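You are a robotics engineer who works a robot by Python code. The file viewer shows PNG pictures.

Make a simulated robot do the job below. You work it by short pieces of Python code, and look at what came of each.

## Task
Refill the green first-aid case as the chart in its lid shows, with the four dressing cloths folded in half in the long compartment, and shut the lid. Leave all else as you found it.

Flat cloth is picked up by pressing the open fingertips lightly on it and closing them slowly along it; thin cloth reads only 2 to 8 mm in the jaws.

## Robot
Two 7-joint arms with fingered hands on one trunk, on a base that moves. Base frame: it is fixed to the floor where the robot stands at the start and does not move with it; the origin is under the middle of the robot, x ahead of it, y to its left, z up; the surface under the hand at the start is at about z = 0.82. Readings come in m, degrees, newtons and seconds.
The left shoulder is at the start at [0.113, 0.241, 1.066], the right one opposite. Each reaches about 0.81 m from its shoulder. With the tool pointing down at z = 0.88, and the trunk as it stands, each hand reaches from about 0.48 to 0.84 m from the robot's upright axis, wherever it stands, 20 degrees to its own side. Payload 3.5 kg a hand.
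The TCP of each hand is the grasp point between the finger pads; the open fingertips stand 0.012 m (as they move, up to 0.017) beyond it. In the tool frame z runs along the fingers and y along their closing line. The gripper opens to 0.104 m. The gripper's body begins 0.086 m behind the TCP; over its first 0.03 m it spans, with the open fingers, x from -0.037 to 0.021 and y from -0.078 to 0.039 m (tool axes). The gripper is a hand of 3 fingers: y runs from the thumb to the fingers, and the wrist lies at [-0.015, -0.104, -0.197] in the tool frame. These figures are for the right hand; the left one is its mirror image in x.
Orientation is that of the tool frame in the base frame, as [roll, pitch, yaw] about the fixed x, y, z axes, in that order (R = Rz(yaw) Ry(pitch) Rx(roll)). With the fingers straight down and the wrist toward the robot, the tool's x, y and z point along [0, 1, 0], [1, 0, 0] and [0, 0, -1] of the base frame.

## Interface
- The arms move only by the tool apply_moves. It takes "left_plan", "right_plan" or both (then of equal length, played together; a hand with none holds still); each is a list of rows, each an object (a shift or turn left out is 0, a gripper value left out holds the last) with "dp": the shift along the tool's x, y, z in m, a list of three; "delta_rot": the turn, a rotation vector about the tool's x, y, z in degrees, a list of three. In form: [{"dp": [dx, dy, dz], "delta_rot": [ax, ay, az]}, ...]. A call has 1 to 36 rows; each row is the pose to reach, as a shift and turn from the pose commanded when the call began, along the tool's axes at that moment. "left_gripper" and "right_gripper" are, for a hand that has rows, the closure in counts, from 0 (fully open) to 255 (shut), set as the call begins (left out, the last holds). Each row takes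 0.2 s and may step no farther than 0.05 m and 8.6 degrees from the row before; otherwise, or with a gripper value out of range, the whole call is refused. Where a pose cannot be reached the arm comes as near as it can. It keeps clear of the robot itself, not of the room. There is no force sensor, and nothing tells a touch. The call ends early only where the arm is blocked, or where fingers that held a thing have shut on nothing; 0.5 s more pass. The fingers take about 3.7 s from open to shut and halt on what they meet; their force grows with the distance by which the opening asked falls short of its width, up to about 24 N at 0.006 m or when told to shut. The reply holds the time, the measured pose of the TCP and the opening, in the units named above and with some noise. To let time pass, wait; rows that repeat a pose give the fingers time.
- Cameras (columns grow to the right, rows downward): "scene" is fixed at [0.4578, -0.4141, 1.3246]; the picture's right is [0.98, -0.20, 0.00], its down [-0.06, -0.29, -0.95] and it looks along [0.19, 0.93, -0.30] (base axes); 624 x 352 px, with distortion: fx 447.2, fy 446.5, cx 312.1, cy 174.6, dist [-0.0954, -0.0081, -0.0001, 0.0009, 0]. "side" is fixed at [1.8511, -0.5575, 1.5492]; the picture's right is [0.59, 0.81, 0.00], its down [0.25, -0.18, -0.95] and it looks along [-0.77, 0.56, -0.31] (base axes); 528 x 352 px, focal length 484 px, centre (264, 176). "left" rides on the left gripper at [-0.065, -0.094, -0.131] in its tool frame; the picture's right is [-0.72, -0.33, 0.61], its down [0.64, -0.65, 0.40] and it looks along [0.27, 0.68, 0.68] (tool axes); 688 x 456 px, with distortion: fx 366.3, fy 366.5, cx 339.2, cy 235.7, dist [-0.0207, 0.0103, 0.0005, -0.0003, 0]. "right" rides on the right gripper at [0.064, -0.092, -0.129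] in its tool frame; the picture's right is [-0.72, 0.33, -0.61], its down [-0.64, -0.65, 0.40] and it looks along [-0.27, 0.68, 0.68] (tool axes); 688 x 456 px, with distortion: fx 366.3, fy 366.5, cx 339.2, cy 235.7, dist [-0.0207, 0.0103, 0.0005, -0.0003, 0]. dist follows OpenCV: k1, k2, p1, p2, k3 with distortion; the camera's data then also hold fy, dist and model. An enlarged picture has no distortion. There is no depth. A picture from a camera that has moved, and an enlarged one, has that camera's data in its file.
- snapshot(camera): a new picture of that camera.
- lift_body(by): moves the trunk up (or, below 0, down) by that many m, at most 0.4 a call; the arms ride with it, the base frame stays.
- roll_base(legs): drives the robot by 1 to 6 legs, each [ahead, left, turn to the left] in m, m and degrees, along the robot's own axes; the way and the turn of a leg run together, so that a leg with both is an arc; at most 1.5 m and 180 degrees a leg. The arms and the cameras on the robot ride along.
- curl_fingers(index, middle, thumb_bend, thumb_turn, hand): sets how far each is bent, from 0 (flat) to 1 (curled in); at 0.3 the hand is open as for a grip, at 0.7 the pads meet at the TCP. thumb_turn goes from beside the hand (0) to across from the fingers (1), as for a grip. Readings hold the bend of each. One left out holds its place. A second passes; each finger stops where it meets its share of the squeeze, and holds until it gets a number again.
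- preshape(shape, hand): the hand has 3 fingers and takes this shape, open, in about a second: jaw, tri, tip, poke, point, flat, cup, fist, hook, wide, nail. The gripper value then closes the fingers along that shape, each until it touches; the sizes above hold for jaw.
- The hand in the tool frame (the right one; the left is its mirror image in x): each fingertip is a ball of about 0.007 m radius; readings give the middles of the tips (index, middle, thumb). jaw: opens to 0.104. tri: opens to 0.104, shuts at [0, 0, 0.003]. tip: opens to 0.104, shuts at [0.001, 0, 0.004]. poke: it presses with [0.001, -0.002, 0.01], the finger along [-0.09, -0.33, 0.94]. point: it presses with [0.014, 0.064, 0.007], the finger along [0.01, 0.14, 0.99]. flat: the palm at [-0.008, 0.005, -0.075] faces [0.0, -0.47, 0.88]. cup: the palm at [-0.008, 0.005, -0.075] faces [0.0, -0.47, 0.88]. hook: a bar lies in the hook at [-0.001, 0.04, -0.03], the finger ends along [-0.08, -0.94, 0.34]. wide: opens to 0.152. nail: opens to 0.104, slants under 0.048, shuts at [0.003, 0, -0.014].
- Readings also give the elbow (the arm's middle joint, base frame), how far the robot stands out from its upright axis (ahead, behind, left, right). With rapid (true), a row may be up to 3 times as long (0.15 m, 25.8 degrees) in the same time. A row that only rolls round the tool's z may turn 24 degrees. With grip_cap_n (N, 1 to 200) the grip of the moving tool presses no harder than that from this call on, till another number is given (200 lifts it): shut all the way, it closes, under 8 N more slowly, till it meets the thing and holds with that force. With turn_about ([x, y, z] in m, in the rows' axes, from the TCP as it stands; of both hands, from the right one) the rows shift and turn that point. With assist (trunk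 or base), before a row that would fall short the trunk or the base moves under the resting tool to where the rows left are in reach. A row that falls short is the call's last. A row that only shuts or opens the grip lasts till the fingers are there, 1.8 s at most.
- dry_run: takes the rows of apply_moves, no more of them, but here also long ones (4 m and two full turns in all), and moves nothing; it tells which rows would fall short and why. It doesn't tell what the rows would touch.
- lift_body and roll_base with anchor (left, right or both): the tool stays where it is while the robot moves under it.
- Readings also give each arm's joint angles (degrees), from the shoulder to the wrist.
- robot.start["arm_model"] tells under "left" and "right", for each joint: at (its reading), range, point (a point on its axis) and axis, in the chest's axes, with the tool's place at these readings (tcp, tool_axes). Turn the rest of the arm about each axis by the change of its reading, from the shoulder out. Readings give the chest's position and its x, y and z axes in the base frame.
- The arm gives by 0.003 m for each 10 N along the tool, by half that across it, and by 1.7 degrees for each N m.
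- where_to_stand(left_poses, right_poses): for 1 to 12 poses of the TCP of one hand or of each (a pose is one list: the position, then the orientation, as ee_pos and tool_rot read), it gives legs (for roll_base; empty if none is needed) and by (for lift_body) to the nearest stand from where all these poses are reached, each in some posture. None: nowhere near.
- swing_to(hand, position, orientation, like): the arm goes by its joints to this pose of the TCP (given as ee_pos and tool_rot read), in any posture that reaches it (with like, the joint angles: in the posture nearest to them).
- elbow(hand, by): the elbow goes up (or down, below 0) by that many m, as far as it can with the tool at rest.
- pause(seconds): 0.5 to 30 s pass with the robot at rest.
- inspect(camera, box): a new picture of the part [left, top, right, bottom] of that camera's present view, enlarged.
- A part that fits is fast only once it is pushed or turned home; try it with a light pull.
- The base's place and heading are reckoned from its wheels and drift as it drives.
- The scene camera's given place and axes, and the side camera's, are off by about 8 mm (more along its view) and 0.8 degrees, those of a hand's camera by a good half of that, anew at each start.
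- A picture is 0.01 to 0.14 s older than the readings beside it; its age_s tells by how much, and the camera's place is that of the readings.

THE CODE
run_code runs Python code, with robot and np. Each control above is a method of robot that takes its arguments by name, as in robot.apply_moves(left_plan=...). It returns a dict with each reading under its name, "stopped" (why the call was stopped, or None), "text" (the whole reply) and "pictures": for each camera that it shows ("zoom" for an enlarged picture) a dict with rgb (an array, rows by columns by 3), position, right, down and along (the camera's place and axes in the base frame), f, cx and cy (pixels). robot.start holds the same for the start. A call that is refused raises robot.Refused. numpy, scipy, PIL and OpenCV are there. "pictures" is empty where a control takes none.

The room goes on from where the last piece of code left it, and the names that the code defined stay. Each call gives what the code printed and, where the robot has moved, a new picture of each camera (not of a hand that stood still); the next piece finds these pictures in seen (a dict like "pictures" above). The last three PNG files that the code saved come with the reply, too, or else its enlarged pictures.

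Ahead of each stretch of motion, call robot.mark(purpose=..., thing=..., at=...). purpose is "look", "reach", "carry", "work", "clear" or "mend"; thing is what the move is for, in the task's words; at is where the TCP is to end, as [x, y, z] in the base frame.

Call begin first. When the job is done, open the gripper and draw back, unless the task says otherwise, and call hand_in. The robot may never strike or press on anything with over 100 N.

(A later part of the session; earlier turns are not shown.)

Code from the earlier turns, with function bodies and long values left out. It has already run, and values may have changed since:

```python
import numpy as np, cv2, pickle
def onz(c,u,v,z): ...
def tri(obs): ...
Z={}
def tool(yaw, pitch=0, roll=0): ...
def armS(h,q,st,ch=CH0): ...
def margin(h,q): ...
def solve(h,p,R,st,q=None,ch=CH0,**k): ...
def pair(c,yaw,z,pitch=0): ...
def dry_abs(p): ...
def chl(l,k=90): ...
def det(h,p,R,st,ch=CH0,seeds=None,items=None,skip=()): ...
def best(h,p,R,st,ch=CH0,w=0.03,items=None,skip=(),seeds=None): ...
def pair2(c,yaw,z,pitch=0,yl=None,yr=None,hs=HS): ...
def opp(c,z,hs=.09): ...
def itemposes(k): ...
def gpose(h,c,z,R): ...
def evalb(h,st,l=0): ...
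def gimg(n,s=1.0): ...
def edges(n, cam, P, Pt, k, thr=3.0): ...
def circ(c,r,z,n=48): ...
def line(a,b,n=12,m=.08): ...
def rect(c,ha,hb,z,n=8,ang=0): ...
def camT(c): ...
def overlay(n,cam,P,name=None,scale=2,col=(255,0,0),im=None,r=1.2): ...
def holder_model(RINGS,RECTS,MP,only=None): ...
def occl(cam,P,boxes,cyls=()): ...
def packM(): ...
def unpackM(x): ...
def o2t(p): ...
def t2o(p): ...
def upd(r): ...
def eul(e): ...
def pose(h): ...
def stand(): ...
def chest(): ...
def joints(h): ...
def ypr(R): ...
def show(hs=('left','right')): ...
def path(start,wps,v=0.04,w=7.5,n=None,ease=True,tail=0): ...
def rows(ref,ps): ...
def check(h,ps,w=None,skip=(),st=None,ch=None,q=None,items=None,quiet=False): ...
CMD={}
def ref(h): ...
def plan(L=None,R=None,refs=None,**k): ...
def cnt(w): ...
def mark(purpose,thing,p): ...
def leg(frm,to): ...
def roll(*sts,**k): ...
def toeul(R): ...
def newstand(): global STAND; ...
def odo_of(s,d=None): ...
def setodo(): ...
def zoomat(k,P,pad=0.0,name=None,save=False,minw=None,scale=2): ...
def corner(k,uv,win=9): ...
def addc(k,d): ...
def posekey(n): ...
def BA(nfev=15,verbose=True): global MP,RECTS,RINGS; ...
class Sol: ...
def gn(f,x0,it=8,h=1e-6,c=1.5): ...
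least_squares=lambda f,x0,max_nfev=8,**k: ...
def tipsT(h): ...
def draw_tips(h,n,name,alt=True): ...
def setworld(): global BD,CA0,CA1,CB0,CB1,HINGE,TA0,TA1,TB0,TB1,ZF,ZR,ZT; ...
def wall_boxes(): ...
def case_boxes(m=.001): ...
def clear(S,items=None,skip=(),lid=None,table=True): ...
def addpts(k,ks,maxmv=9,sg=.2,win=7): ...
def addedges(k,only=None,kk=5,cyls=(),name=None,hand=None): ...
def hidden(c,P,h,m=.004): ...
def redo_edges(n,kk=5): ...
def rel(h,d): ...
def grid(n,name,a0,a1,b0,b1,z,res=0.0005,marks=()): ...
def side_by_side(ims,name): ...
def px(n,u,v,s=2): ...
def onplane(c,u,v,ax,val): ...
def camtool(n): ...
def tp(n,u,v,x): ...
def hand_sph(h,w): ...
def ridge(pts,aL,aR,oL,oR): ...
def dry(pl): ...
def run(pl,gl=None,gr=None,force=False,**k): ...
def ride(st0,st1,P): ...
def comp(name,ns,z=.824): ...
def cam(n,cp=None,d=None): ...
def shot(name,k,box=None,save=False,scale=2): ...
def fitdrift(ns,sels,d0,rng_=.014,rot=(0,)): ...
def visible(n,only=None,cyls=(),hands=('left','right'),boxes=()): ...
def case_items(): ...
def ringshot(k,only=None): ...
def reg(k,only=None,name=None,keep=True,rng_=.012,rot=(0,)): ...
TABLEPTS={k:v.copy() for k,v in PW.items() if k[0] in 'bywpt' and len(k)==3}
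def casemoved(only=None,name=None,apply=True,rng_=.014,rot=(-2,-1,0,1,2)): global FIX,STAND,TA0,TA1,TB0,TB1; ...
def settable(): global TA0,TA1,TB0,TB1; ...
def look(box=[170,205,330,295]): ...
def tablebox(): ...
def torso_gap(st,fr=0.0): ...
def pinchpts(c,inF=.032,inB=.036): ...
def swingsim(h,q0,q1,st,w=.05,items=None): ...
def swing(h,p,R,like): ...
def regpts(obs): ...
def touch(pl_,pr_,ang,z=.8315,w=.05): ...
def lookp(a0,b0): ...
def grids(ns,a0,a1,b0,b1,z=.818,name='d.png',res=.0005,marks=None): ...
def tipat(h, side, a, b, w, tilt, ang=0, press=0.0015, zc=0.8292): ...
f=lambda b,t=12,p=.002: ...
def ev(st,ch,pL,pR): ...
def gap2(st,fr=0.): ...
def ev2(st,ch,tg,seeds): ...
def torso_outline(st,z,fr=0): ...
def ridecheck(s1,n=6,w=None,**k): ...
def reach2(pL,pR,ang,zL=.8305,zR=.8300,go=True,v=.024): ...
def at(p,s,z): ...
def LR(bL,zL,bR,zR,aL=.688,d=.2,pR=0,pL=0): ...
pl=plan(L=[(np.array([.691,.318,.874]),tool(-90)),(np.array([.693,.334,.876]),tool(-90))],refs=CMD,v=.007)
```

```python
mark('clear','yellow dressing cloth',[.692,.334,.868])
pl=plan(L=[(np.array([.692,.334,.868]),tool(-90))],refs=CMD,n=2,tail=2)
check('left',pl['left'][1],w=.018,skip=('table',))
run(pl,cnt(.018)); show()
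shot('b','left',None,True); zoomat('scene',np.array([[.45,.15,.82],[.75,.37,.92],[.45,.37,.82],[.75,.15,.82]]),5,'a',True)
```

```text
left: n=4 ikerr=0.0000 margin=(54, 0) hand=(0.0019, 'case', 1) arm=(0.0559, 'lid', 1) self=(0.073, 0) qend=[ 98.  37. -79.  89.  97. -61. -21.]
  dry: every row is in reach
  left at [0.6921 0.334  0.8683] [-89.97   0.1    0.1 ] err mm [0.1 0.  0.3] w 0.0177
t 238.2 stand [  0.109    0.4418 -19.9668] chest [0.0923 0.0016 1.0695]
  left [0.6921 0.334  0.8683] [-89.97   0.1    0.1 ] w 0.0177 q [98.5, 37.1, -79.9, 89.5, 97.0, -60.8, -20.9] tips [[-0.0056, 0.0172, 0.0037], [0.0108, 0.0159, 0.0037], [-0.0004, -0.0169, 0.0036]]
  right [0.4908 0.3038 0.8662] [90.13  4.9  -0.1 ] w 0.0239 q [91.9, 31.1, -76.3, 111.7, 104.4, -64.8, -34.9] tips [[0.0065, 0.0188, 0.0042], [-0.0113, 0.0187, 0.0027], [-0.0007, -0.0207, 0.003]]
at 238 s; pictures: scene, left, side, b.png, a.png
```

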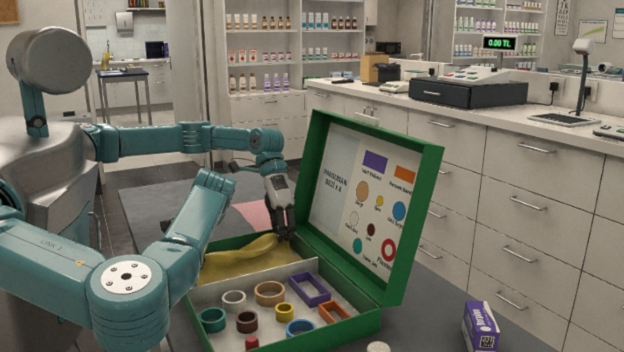

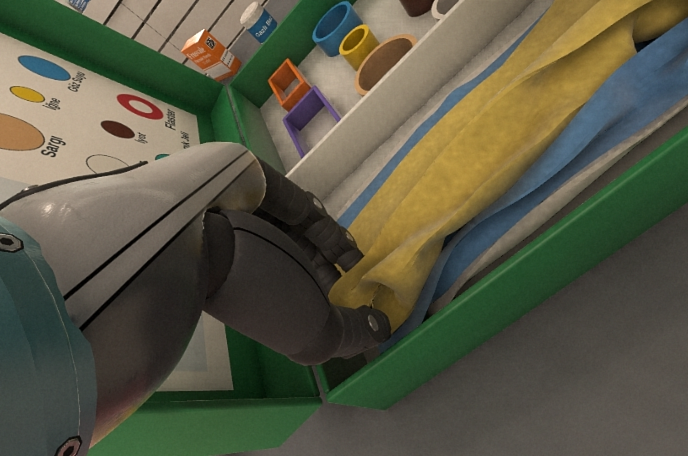

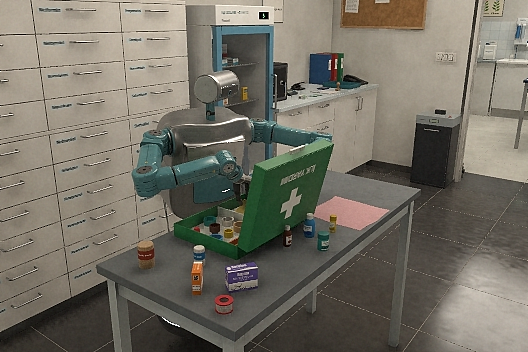

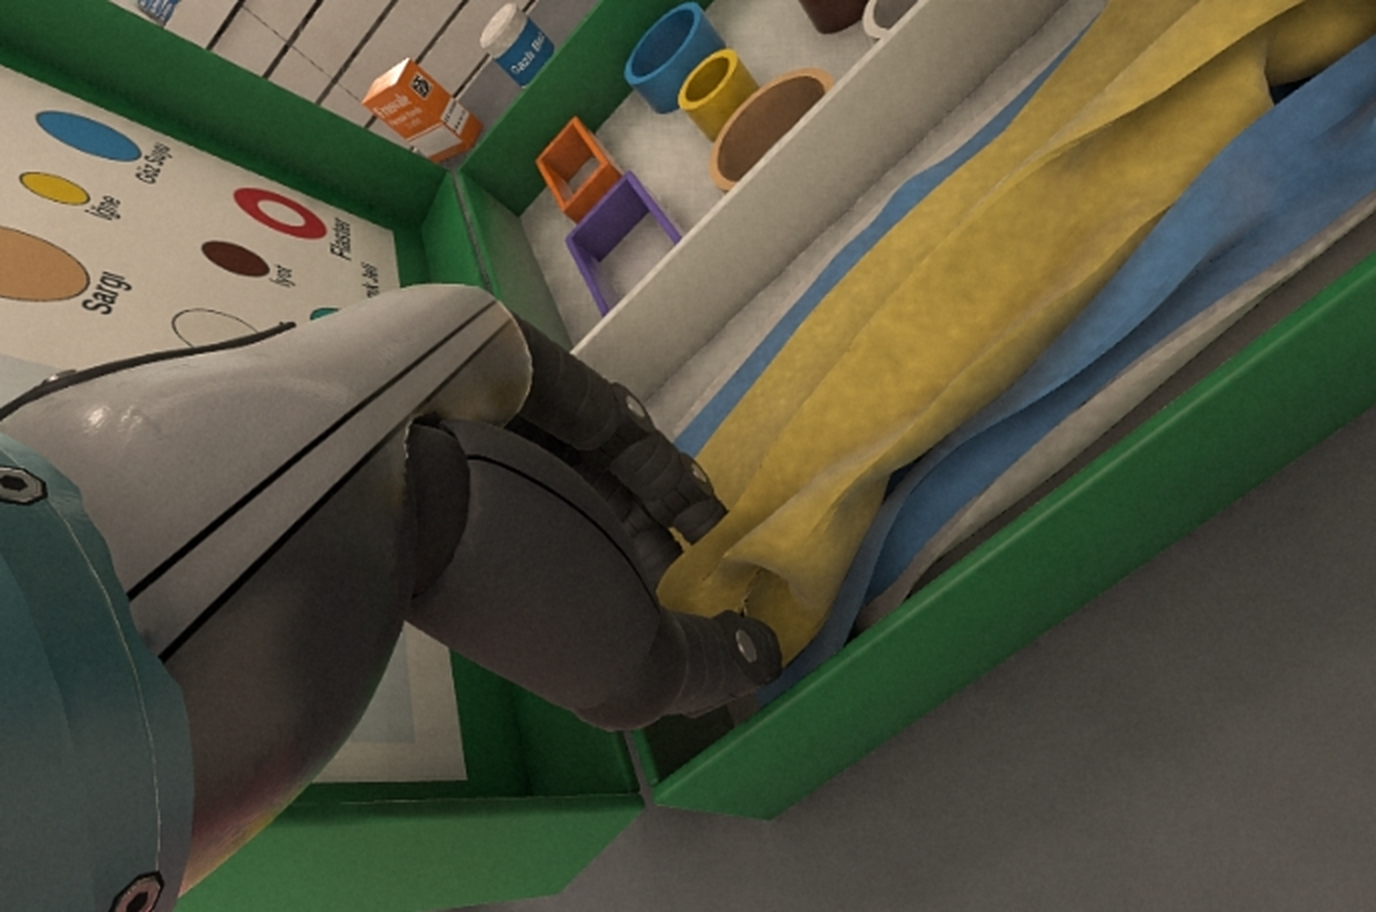

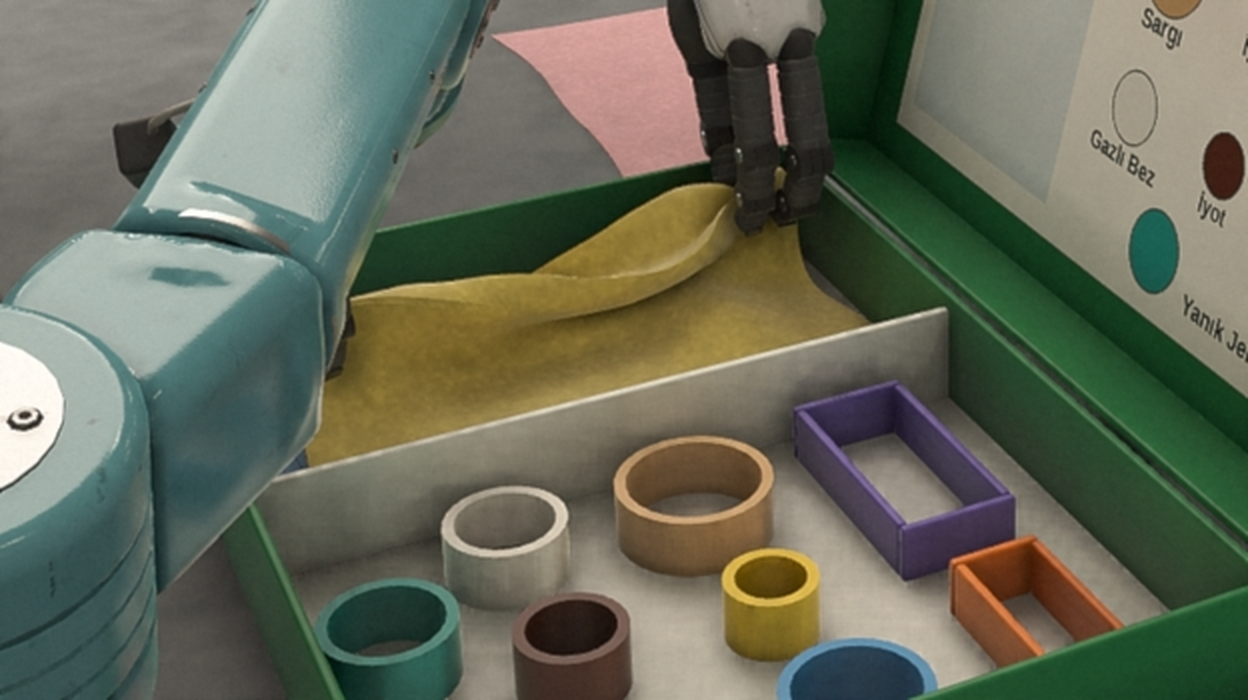

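```python
pl=plan(L=[(np.array([.690,.334,.90]),tool(-90)),(np.array([.682,.35,.96]),tool(-90))],R=[(np.array([.49,.304,.90]),tool(90,4)),(np.array([.50,.325,.96]),tool(90))],refs=CMD,v=.02)
for h in pl: check(h,pl[h][1],skip=('table',))
mark('clear','yellow dressing cloth',[.682,.35,.96])
run(pl); show()
shot('b','left',None,True); shot('c','right',None,True); zoomat('scene',np.array([[.45,.15,.82],[.75,.37,.92],[.45,.37,.82],[.75,.15,.82]]),5,'a',True)
```

```text
left: n=7 ikerr=0.0000 margin=(44, 6) hand=(0.0077, 'case', 0) arm=(0.0578, 'lid', 0) self=(0.073, 0) qend=[107.  39. -74.  91. 102. -71. -17.]
  right: n=7 ikerr=0.0000 margin=(32, 0) hand=(0.0308, 'case', 0) arm=(0.1176, 'case', 0) self=(0.052, 6) qend=[105.  22. -71. 106. 111. -74. -26.]
  dry: every row is in reach
  left at [0.6816 0.3492 0.9598] [-89.97   0.1    0.1 ] err mm [-0.4 -0.8 -0.2] w 0.0177
  right at [0.5004 0.3249 0.9604] [90.13  0.1   0.1 ] err mm [ 0.4 -0.1  0.4] w 0.0239
t 240.1 stand [  0.109    0.4418 -19.9668] chest [0.092  0.0016 1.0706]
  left [0.6816 0.3492 0.9598] [-89.97   0.1    0.1 ] w 0.0177 q [107.3, 38.9, -75.9, 91.4, 102.8, -69.8, -17.4] tips [[-0.0064, 0.016, 0.0034], [0.0108, 0.0159, 0.0037], [-0.0004, -0.0169, 0.0036]]
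  right [0.5004 0.3249 0.9604] [90.13  0.1   0.1 ] w 0.0239 q [105.2, 22.6, -72.4, 105.5, 111.2, -73.5, -26.5] tips [[0.0065, 0.0188, 0.0042], [-0.0113, 0.0187, 0.0027], [-0.0007, -0.0207, 0.003]]
at 240 s; pictures: scene, right, left, side, b.png, c.png, a.png
```

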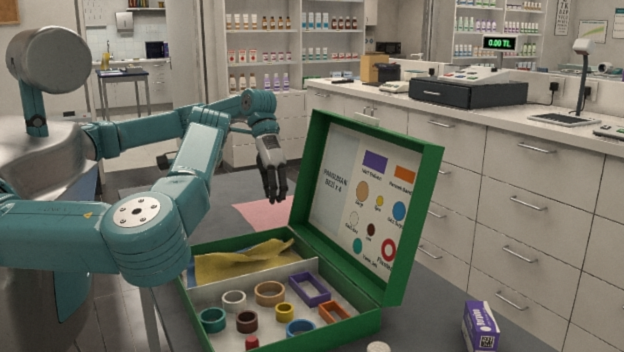

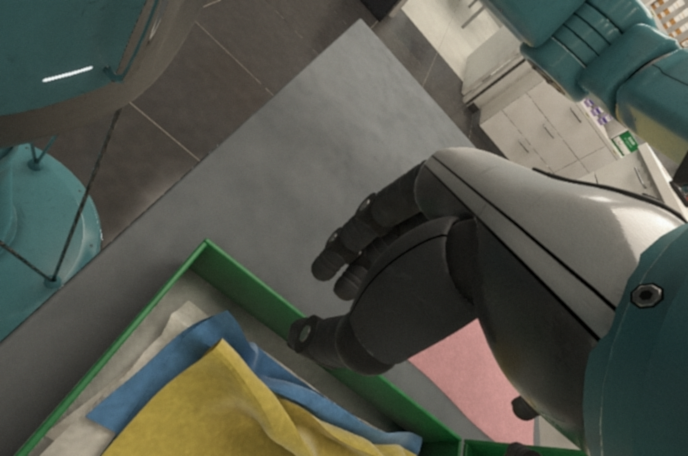

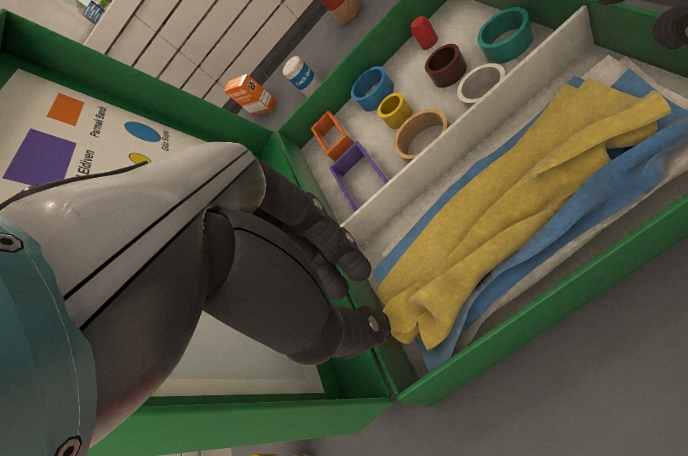

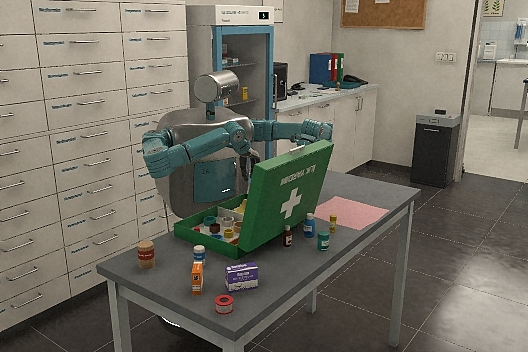

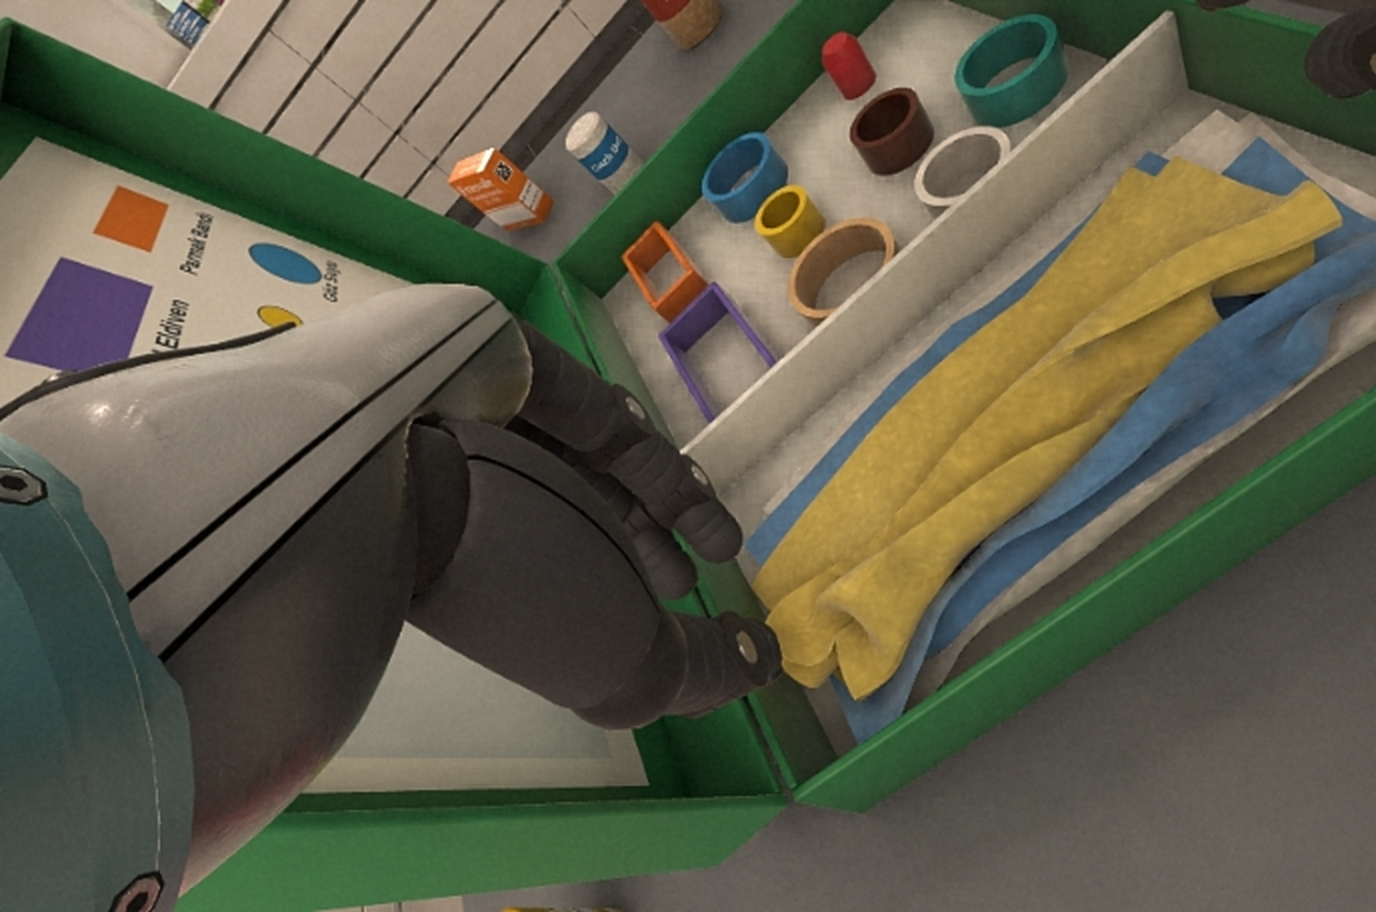

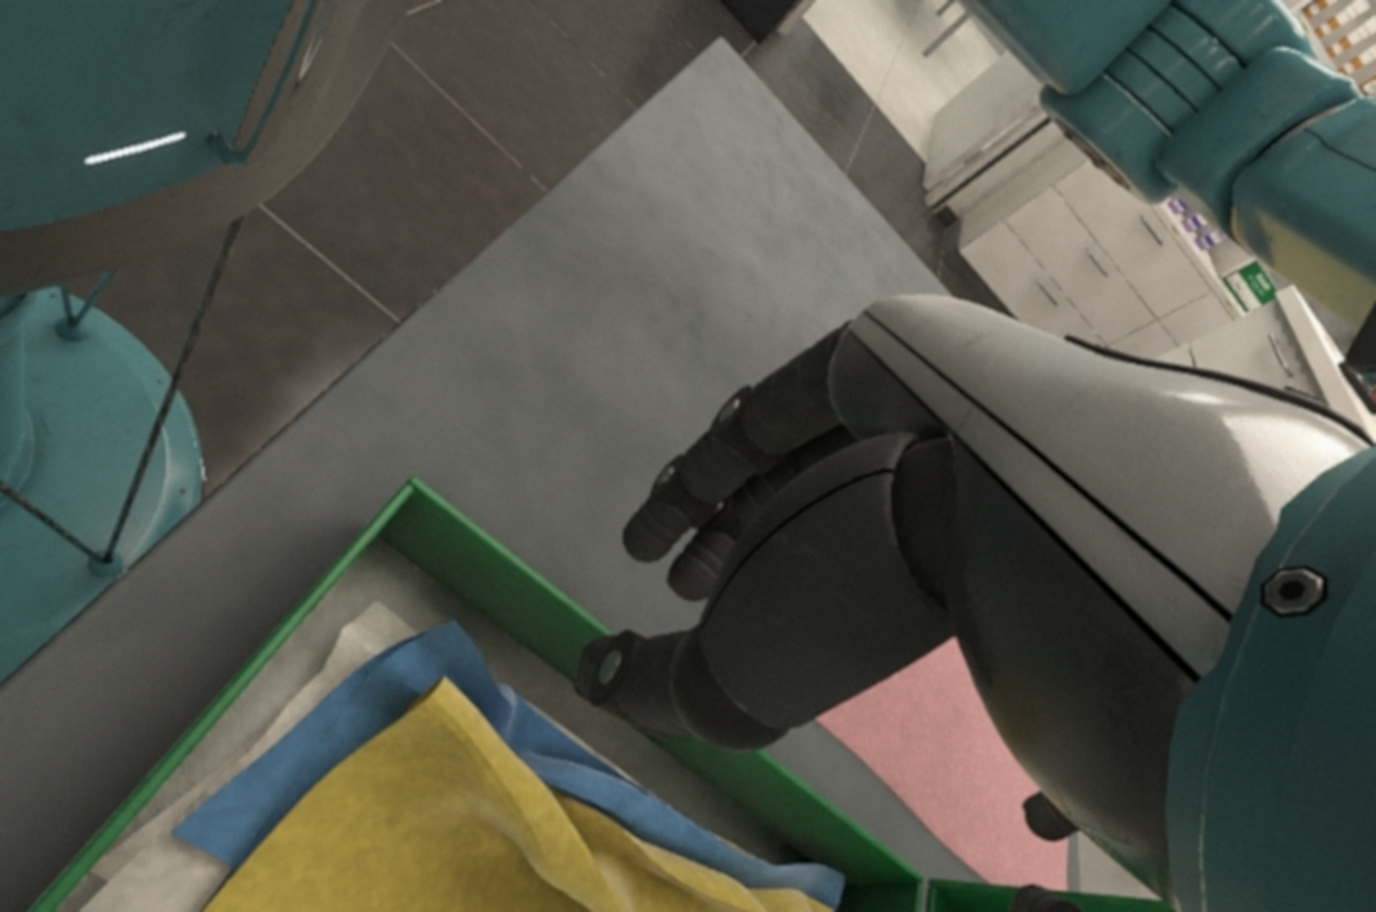

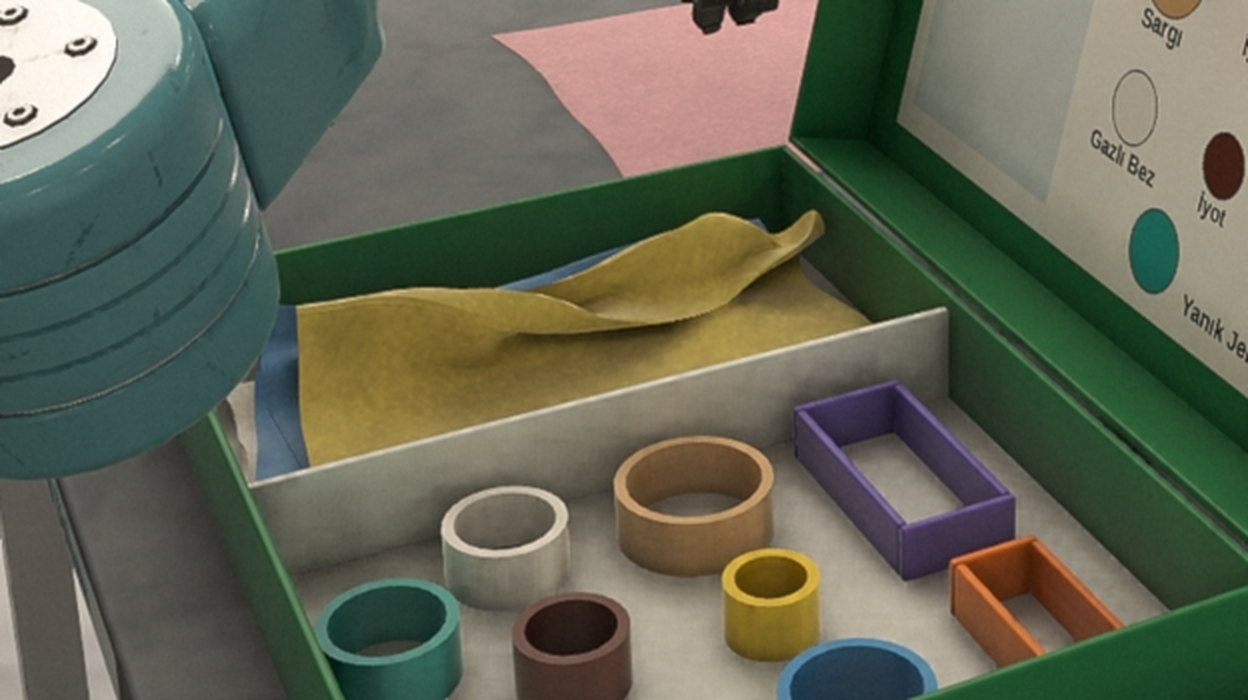

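```python
zoomat('left',np.array([[.72,.22,.83],[.46,.22,.83],[.72,.36,.84],[.46,.36,.86]]),5,'e',True)
grids(['e'],.43,.74,.19,.38,z=.84,res=.0003,marks=[])
for p in [(1130,168),(1175,158),(755,585),(900,410)]: print('hem',p,onz(*px('b',*p),.83).round(3))
for p in [(1340,222),(1310,182),(1312,262),(1215,290),(1120,420),(965,560),(860,697),(810,686),(770,625)]: print('fold',p,onz(*px('b',*p),.845).round(3),onz(*px('b',*p),.86).round(3))
print(tri([px('b',1340,222),px('c',445,678),px('a',298,307)]))
```

```text
hem (1130, 168) [0.486 0.226 0.83 ]
hem (1175, 158) [0.475 0.237 0.83 ]
hem (755, 585) [0.716 0.269 0.83 ]
hem (900, 410) [0.618 0.245 0.83 ]
fold (1340, 222) [0.48  0.311 0.845] [0.488 0.32  0.86 ]
fold (1310, 182) [0.472 0.293 0.845] [0.481 0.303 0.86 ]
fold (1312, 262) [0.494 0.317 0.845] [0.502 0.325 0.86 ]
fold (1215, 290) [0.516 0.303 0.845] [0.522 0.312 0.86 ]
fold (1120, 420) [0.567 0.32  0.845] [0.57  0.328 0.86 ]
fold (965, 560) [0.636 0.327 0.845] [0.635 0.334 0.86 ]
fold (860, 697) [0.695 0.345 0.845] [0.69  0.351 0.86 ]
fold (810, 686) [0.71  0.331 0.845] [0.705 0.338 0.86 ]
fold (770, 625) [0.713 0.299 0.845] [0.707 0.308 0.86 ]
(array([0.4889, 0.3204, 0.8629]), [0.0011, 0.0015, 0.0015])
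at 240 s; pictures: e.png, d.png
```

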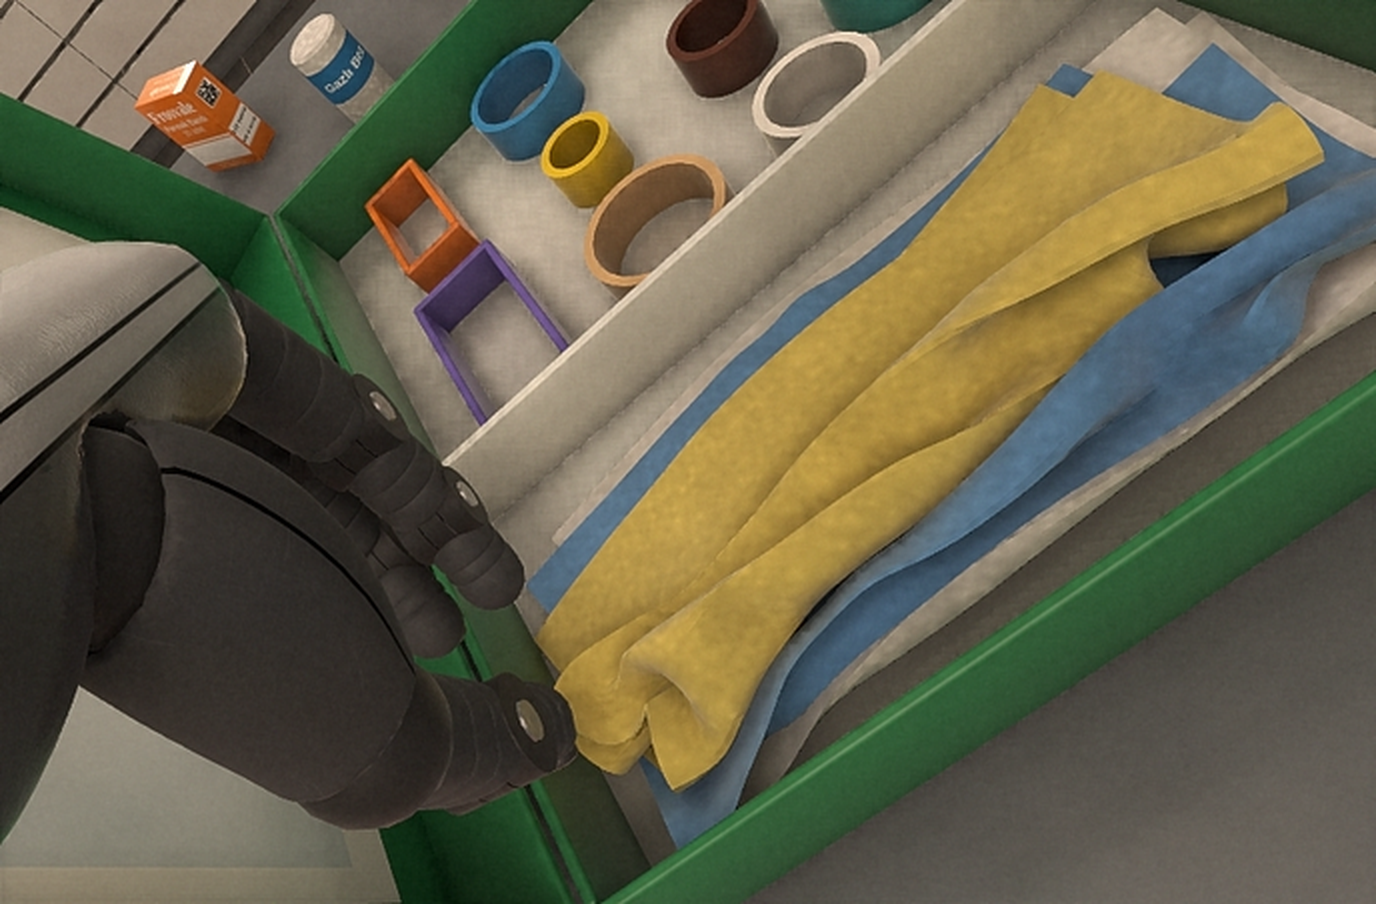

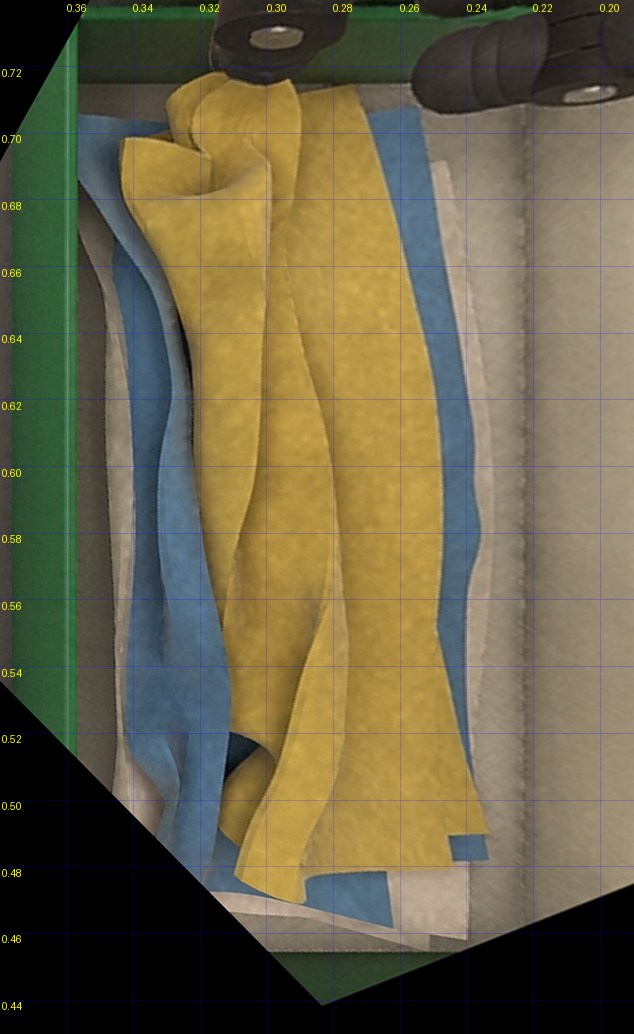

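```python
shot('e','left',[365,280,480,356],True); 
zoomat('scene',np.array([[.70,.31,.855]]),5,'a',True,minw=104)
print([k for k in Z.keys()][-60:])
```

```text
['e_r1', 'e_r2', 'e_s1', 'e_c1', 'p1', 'full_right', 'p2', 'p3', 'p4', 'p5', 'p6', 'p7', 'full_left', 'p8', 'p9', 'p10', 'p11', 'p12', 'p13', 'p14', 'p15', 'p16', 'p17', 'p18', 'p19', 'p20', 'p21', 'p22', 'full_scene', 'a', 'p23', 'b', 'c', 'p24', 'p25', 'y1', 'p26', 'p27', 'p28', 'p29', 'p30', 'p31', 'p32', 'p33', 's', 'full_side', 's2', 'c2', 'b2', 'a2', 'p34', 'p35', 'p36', 'p37', 'p38', 'b3', 'c1', 'b0', 'e', 'p39']
at 240 s; pictures: e.png, a.png
```

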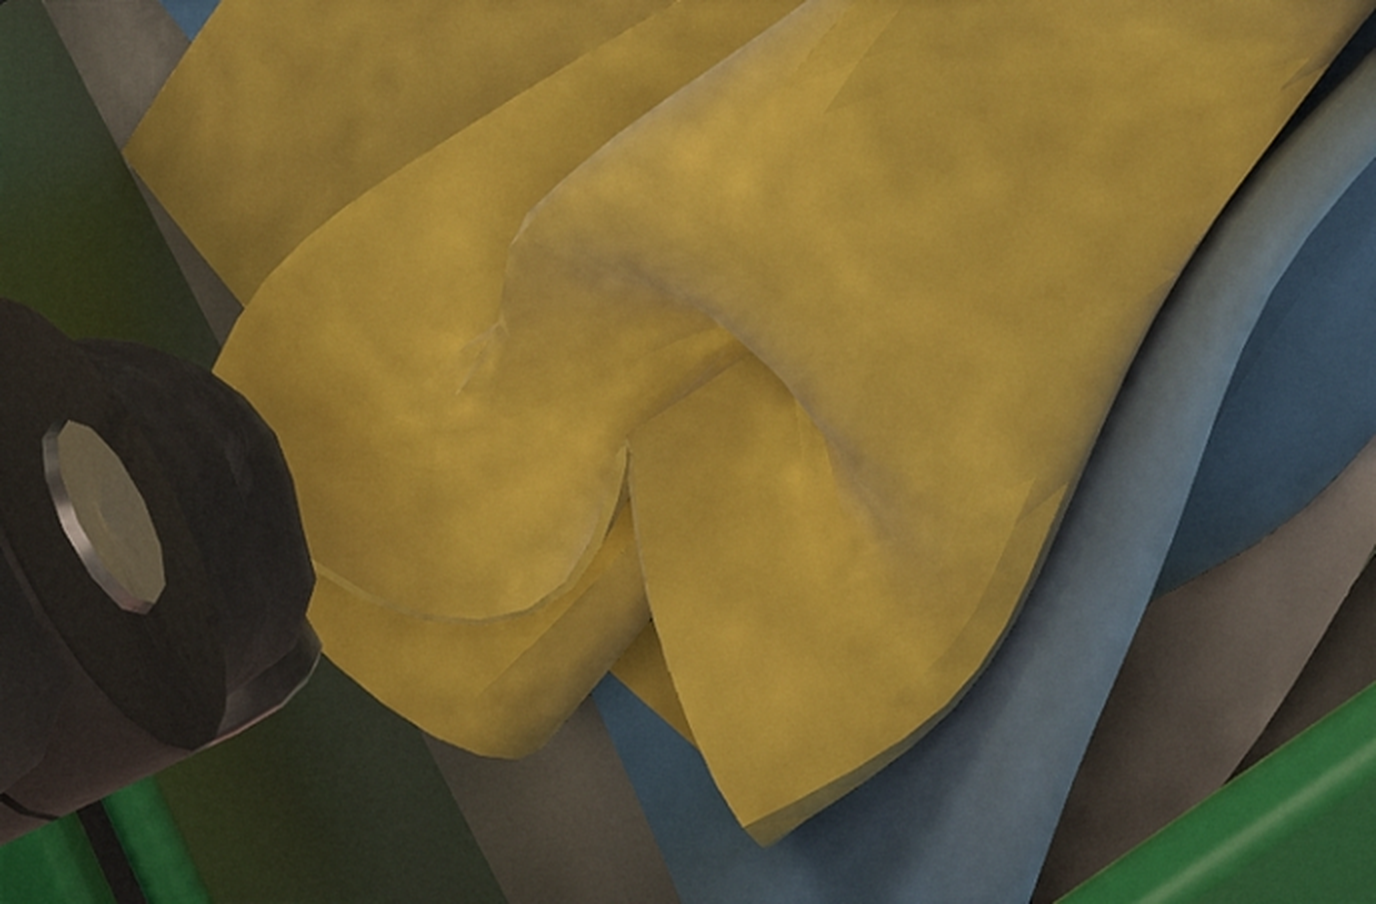

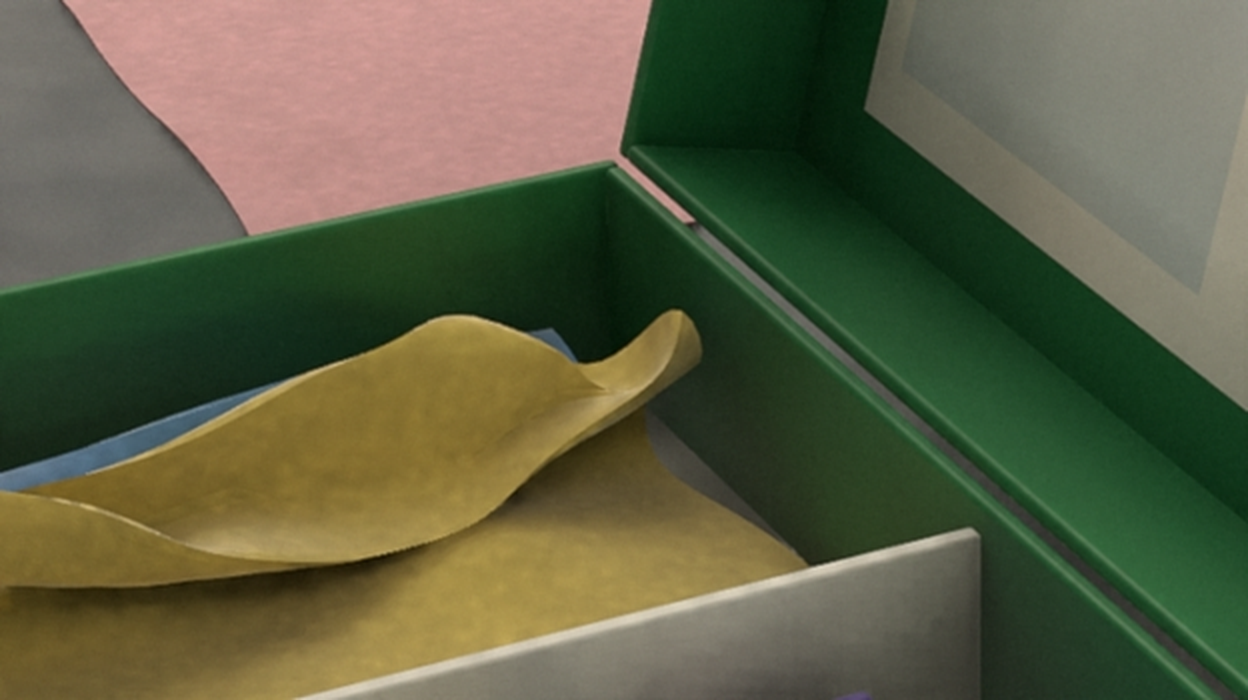

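```python
dL=np.array([.668,.273,.848]); dR=np.array([.545,.259,.848])
pl=plan(L=[(dL+[0,-.003,.03],tool(-90)),(dL,tool(-90))],R=[(dR+[0,-.003,.03],tool(90)),(dR,tool(90))],refs=CMD,v=.018)
for h in pl: check(h,pl[h][1],w=.0,skip=('table',))
pl2=plan(L=[(dL+[0,-.027,-.002],tool(-90))],R=[(dR+[0,-.021,-.002],tool(90))],refs={h:pl[h][1][-1] for h in pl},n=4)
for h in pl2: check(h,pl2[h][1],w=.0,skip=('table',))
mark('mend','yellow dressing cloth',dL)
run(pl,255,255,grip_cap_n=10); show()
shot('b','left',None,True); shot('c','right',None,True); zoomat('scene',np.array([[.45,.15,.82],[.75,.37,.92],[.45,.37,.82],[.75,.15,.82]]),5,'a',True)
```

```text
left: n=11 ikerr=0.0000 margin=(45, 0) hand=(0.0323, 'case', 10) arm=(0.044, 'lid', 10) self=(0.059, 6) qend=[ 96.  28. -81.  86.  91. -58. -14.]
  right: n=11 ikerr=0.0000 margin=(39, 0) hand=(0.0235, 'case', 10) arm=(0.1046, 'case', 10) self=(0.053, 0) qend=[ 92.  28. -76.  96. 105. -72. -46.]
  left: n=4 ikerr=0.0000 margin=(46, 2) hand=(0.0101, 'case', 3) arm=(0.0431, 'lid', 1) self=(0.053, 3) qend=[ 98.  23. -83.  81.  91. -57. -14.]
  right: n=4 ikerr=0.0000 margin=(42, 2) hand=(0.0032, 'case', 3) arm=(0.1057, 'case', 3) self=(0.063, 0) qend=[ 92.  31. -76.  96. 107. -73. -49.]
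  dry: every row is in reach
  left at [0.6677 0.2728 0.8482] [-89.97   0.1    0.1 ] err mm [-0.3 -0.2  0.2] w 0.0
  right at [0.5447 0.2586 0.8479] [90.13  0.1   0.  ] err mm [-0.3 -0.4 -0.1] w 0.0
t 242.8 stand [  0.109    0.4418 -19.9668] chest [0.0919 0.0016 1.0704]
  left [0.6677 0.2728 0.8482] [-89.97   0.1    0.1 ] w 0.0 q [97.7, 27.8, -82.8, 86.6, 91.5, -57.0, -14.0] tips [[-0.0057, 0.0045, 0.0041], [0.0109, 0.003, 0.0027], [-0.0004, -0.0056, 0.0032]]
  right [0.5447 0.2586 0.8479] [90.13  0.1   0.  ] w 0.0 q [92.4, 28.3, -76.7, 96.4, 105.8, -71.7, -46.4] tips [[0.0059, 0.0029, 0.0041], [-0.0109, 0.0039, 0.0028], [-0.0001, -0.0047, 0.0024]]
at 243 s; pictures: scene, right, left, side, b.png, c.png, a.png
```

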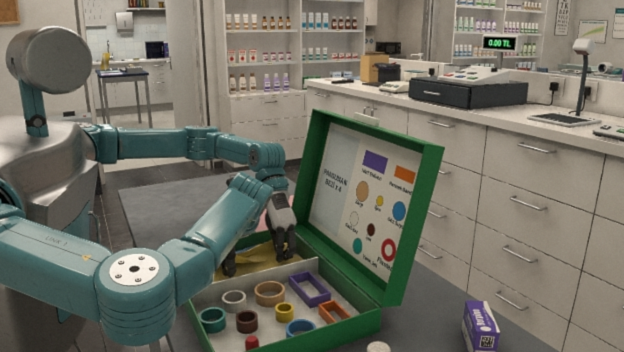

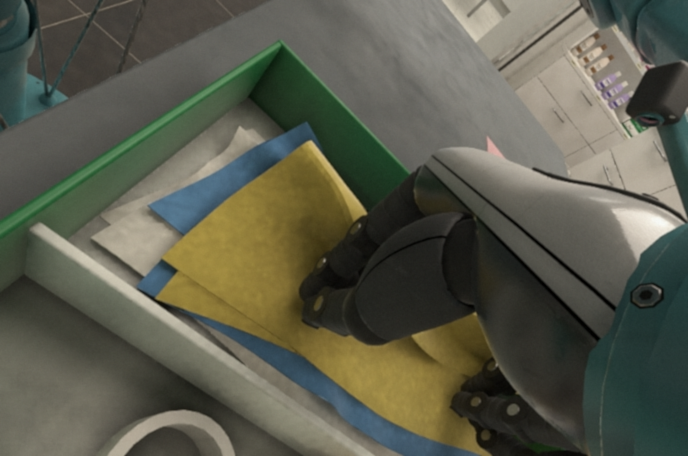

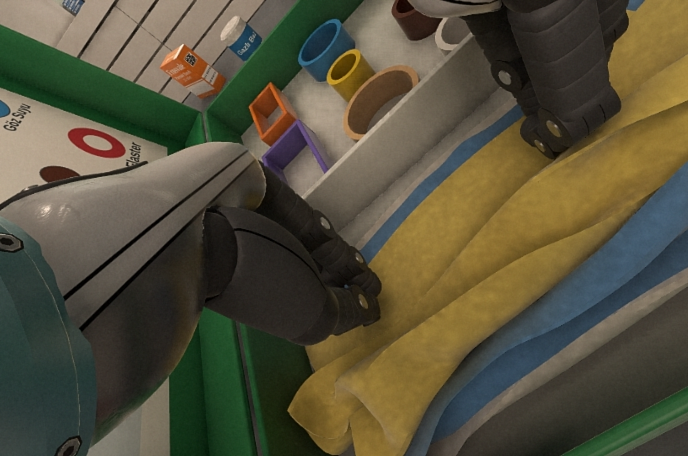

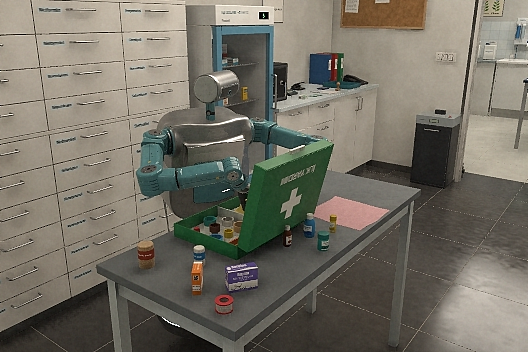

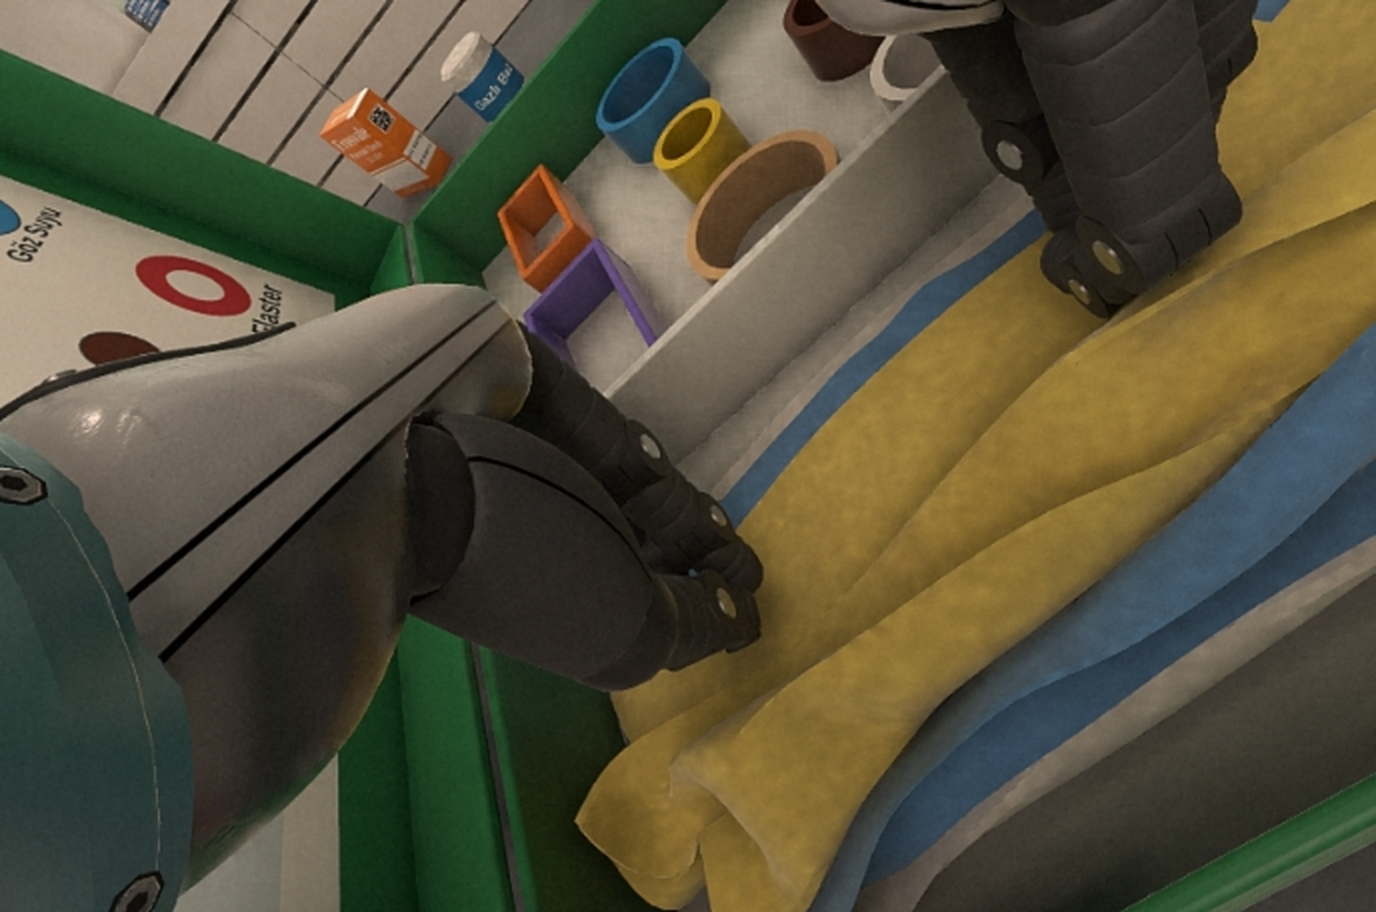

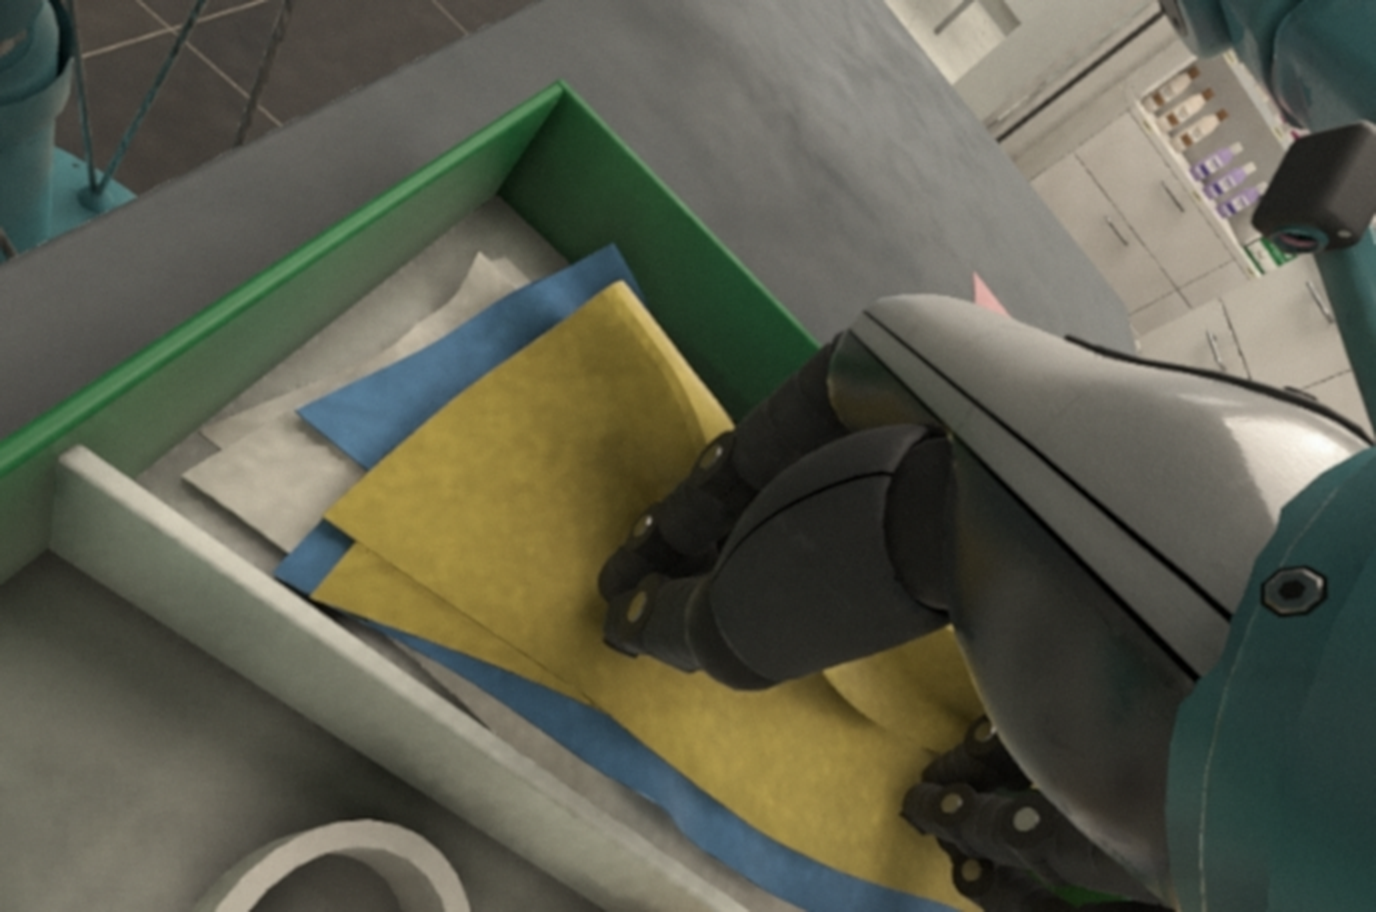

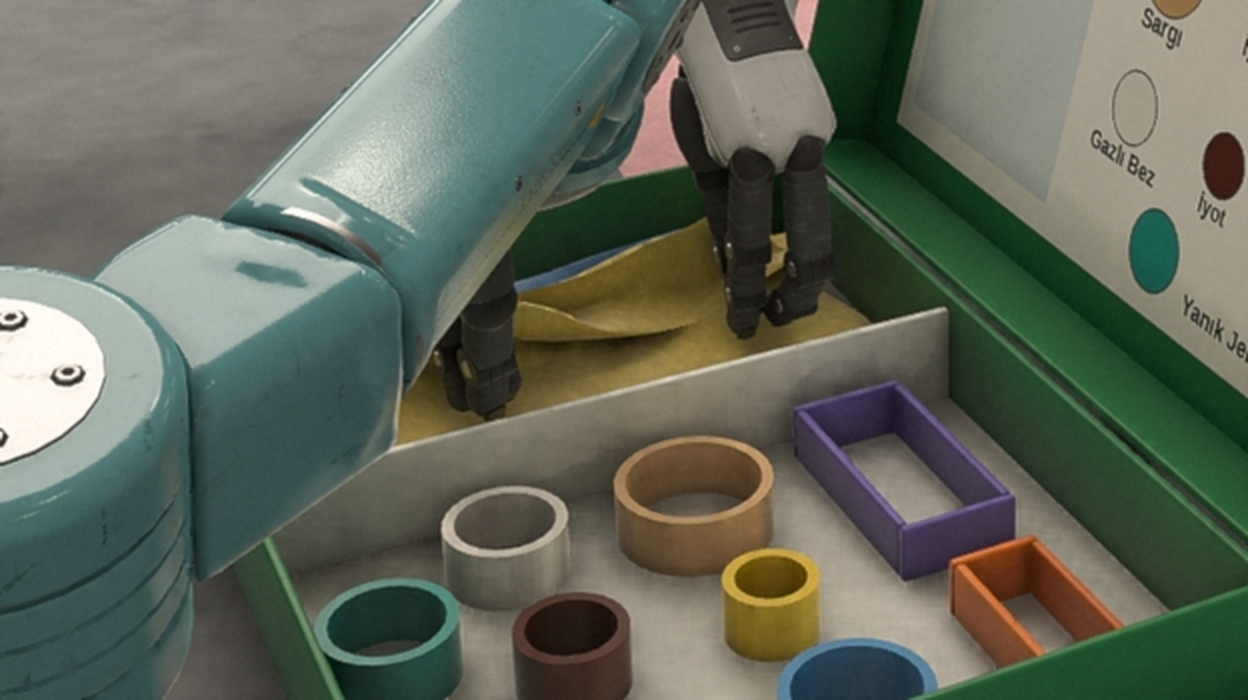

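```python
c0=np.array([.6816-.065,.3492+.094,.9598+.131])
for old,uv in [((.475,.237),(325,515)),((.486,.226),(312,597))]:
    for z in(.826,.83,.834,.838,.842):
        p=np.r_[old,.83]; q=c0+(p-c0)*(z-c0[2])/(.83-c0[2]); print(z,q.round(4),onz(*px('c',*uv),z).round(4))
```

```text
0.826 [0.4728 0.2338 0.826 ] [0.4738 0.2359 0.826 ]
0.83 [0.475 0.237 0.83 ] [0.474 0.234 0.83 ]
0.834 [0.4772 0.2402 0.834 ] [0.4742 0.232  0.834 ]
0.838 [0.4793 0.2433 0.838 ] [0.4743 0.23   0.838 ]
0.842 [0.4815 0.2465 0.842 ] [0.4745 0.2281 0.842 ]
0.826 [0.484  0.2227 0.826 ] [0.4831 0.2198 0.826 ]
0.83 [0.486 0.226 0.83 ] [0.4831 0.2182 0.83  ]
0.834 [0.488  0.2293 0.834 ] [0.483  0.2167 0.834 ]
0.838 [0.49   0.2327 0.838 ] [0.4829 0.2151 0.838 ]
0.842 [0.492 0.236 0.842] [0.4829 0.2135 0.842 ]
at 243 s; pictures: none, as the robot has not moved
```

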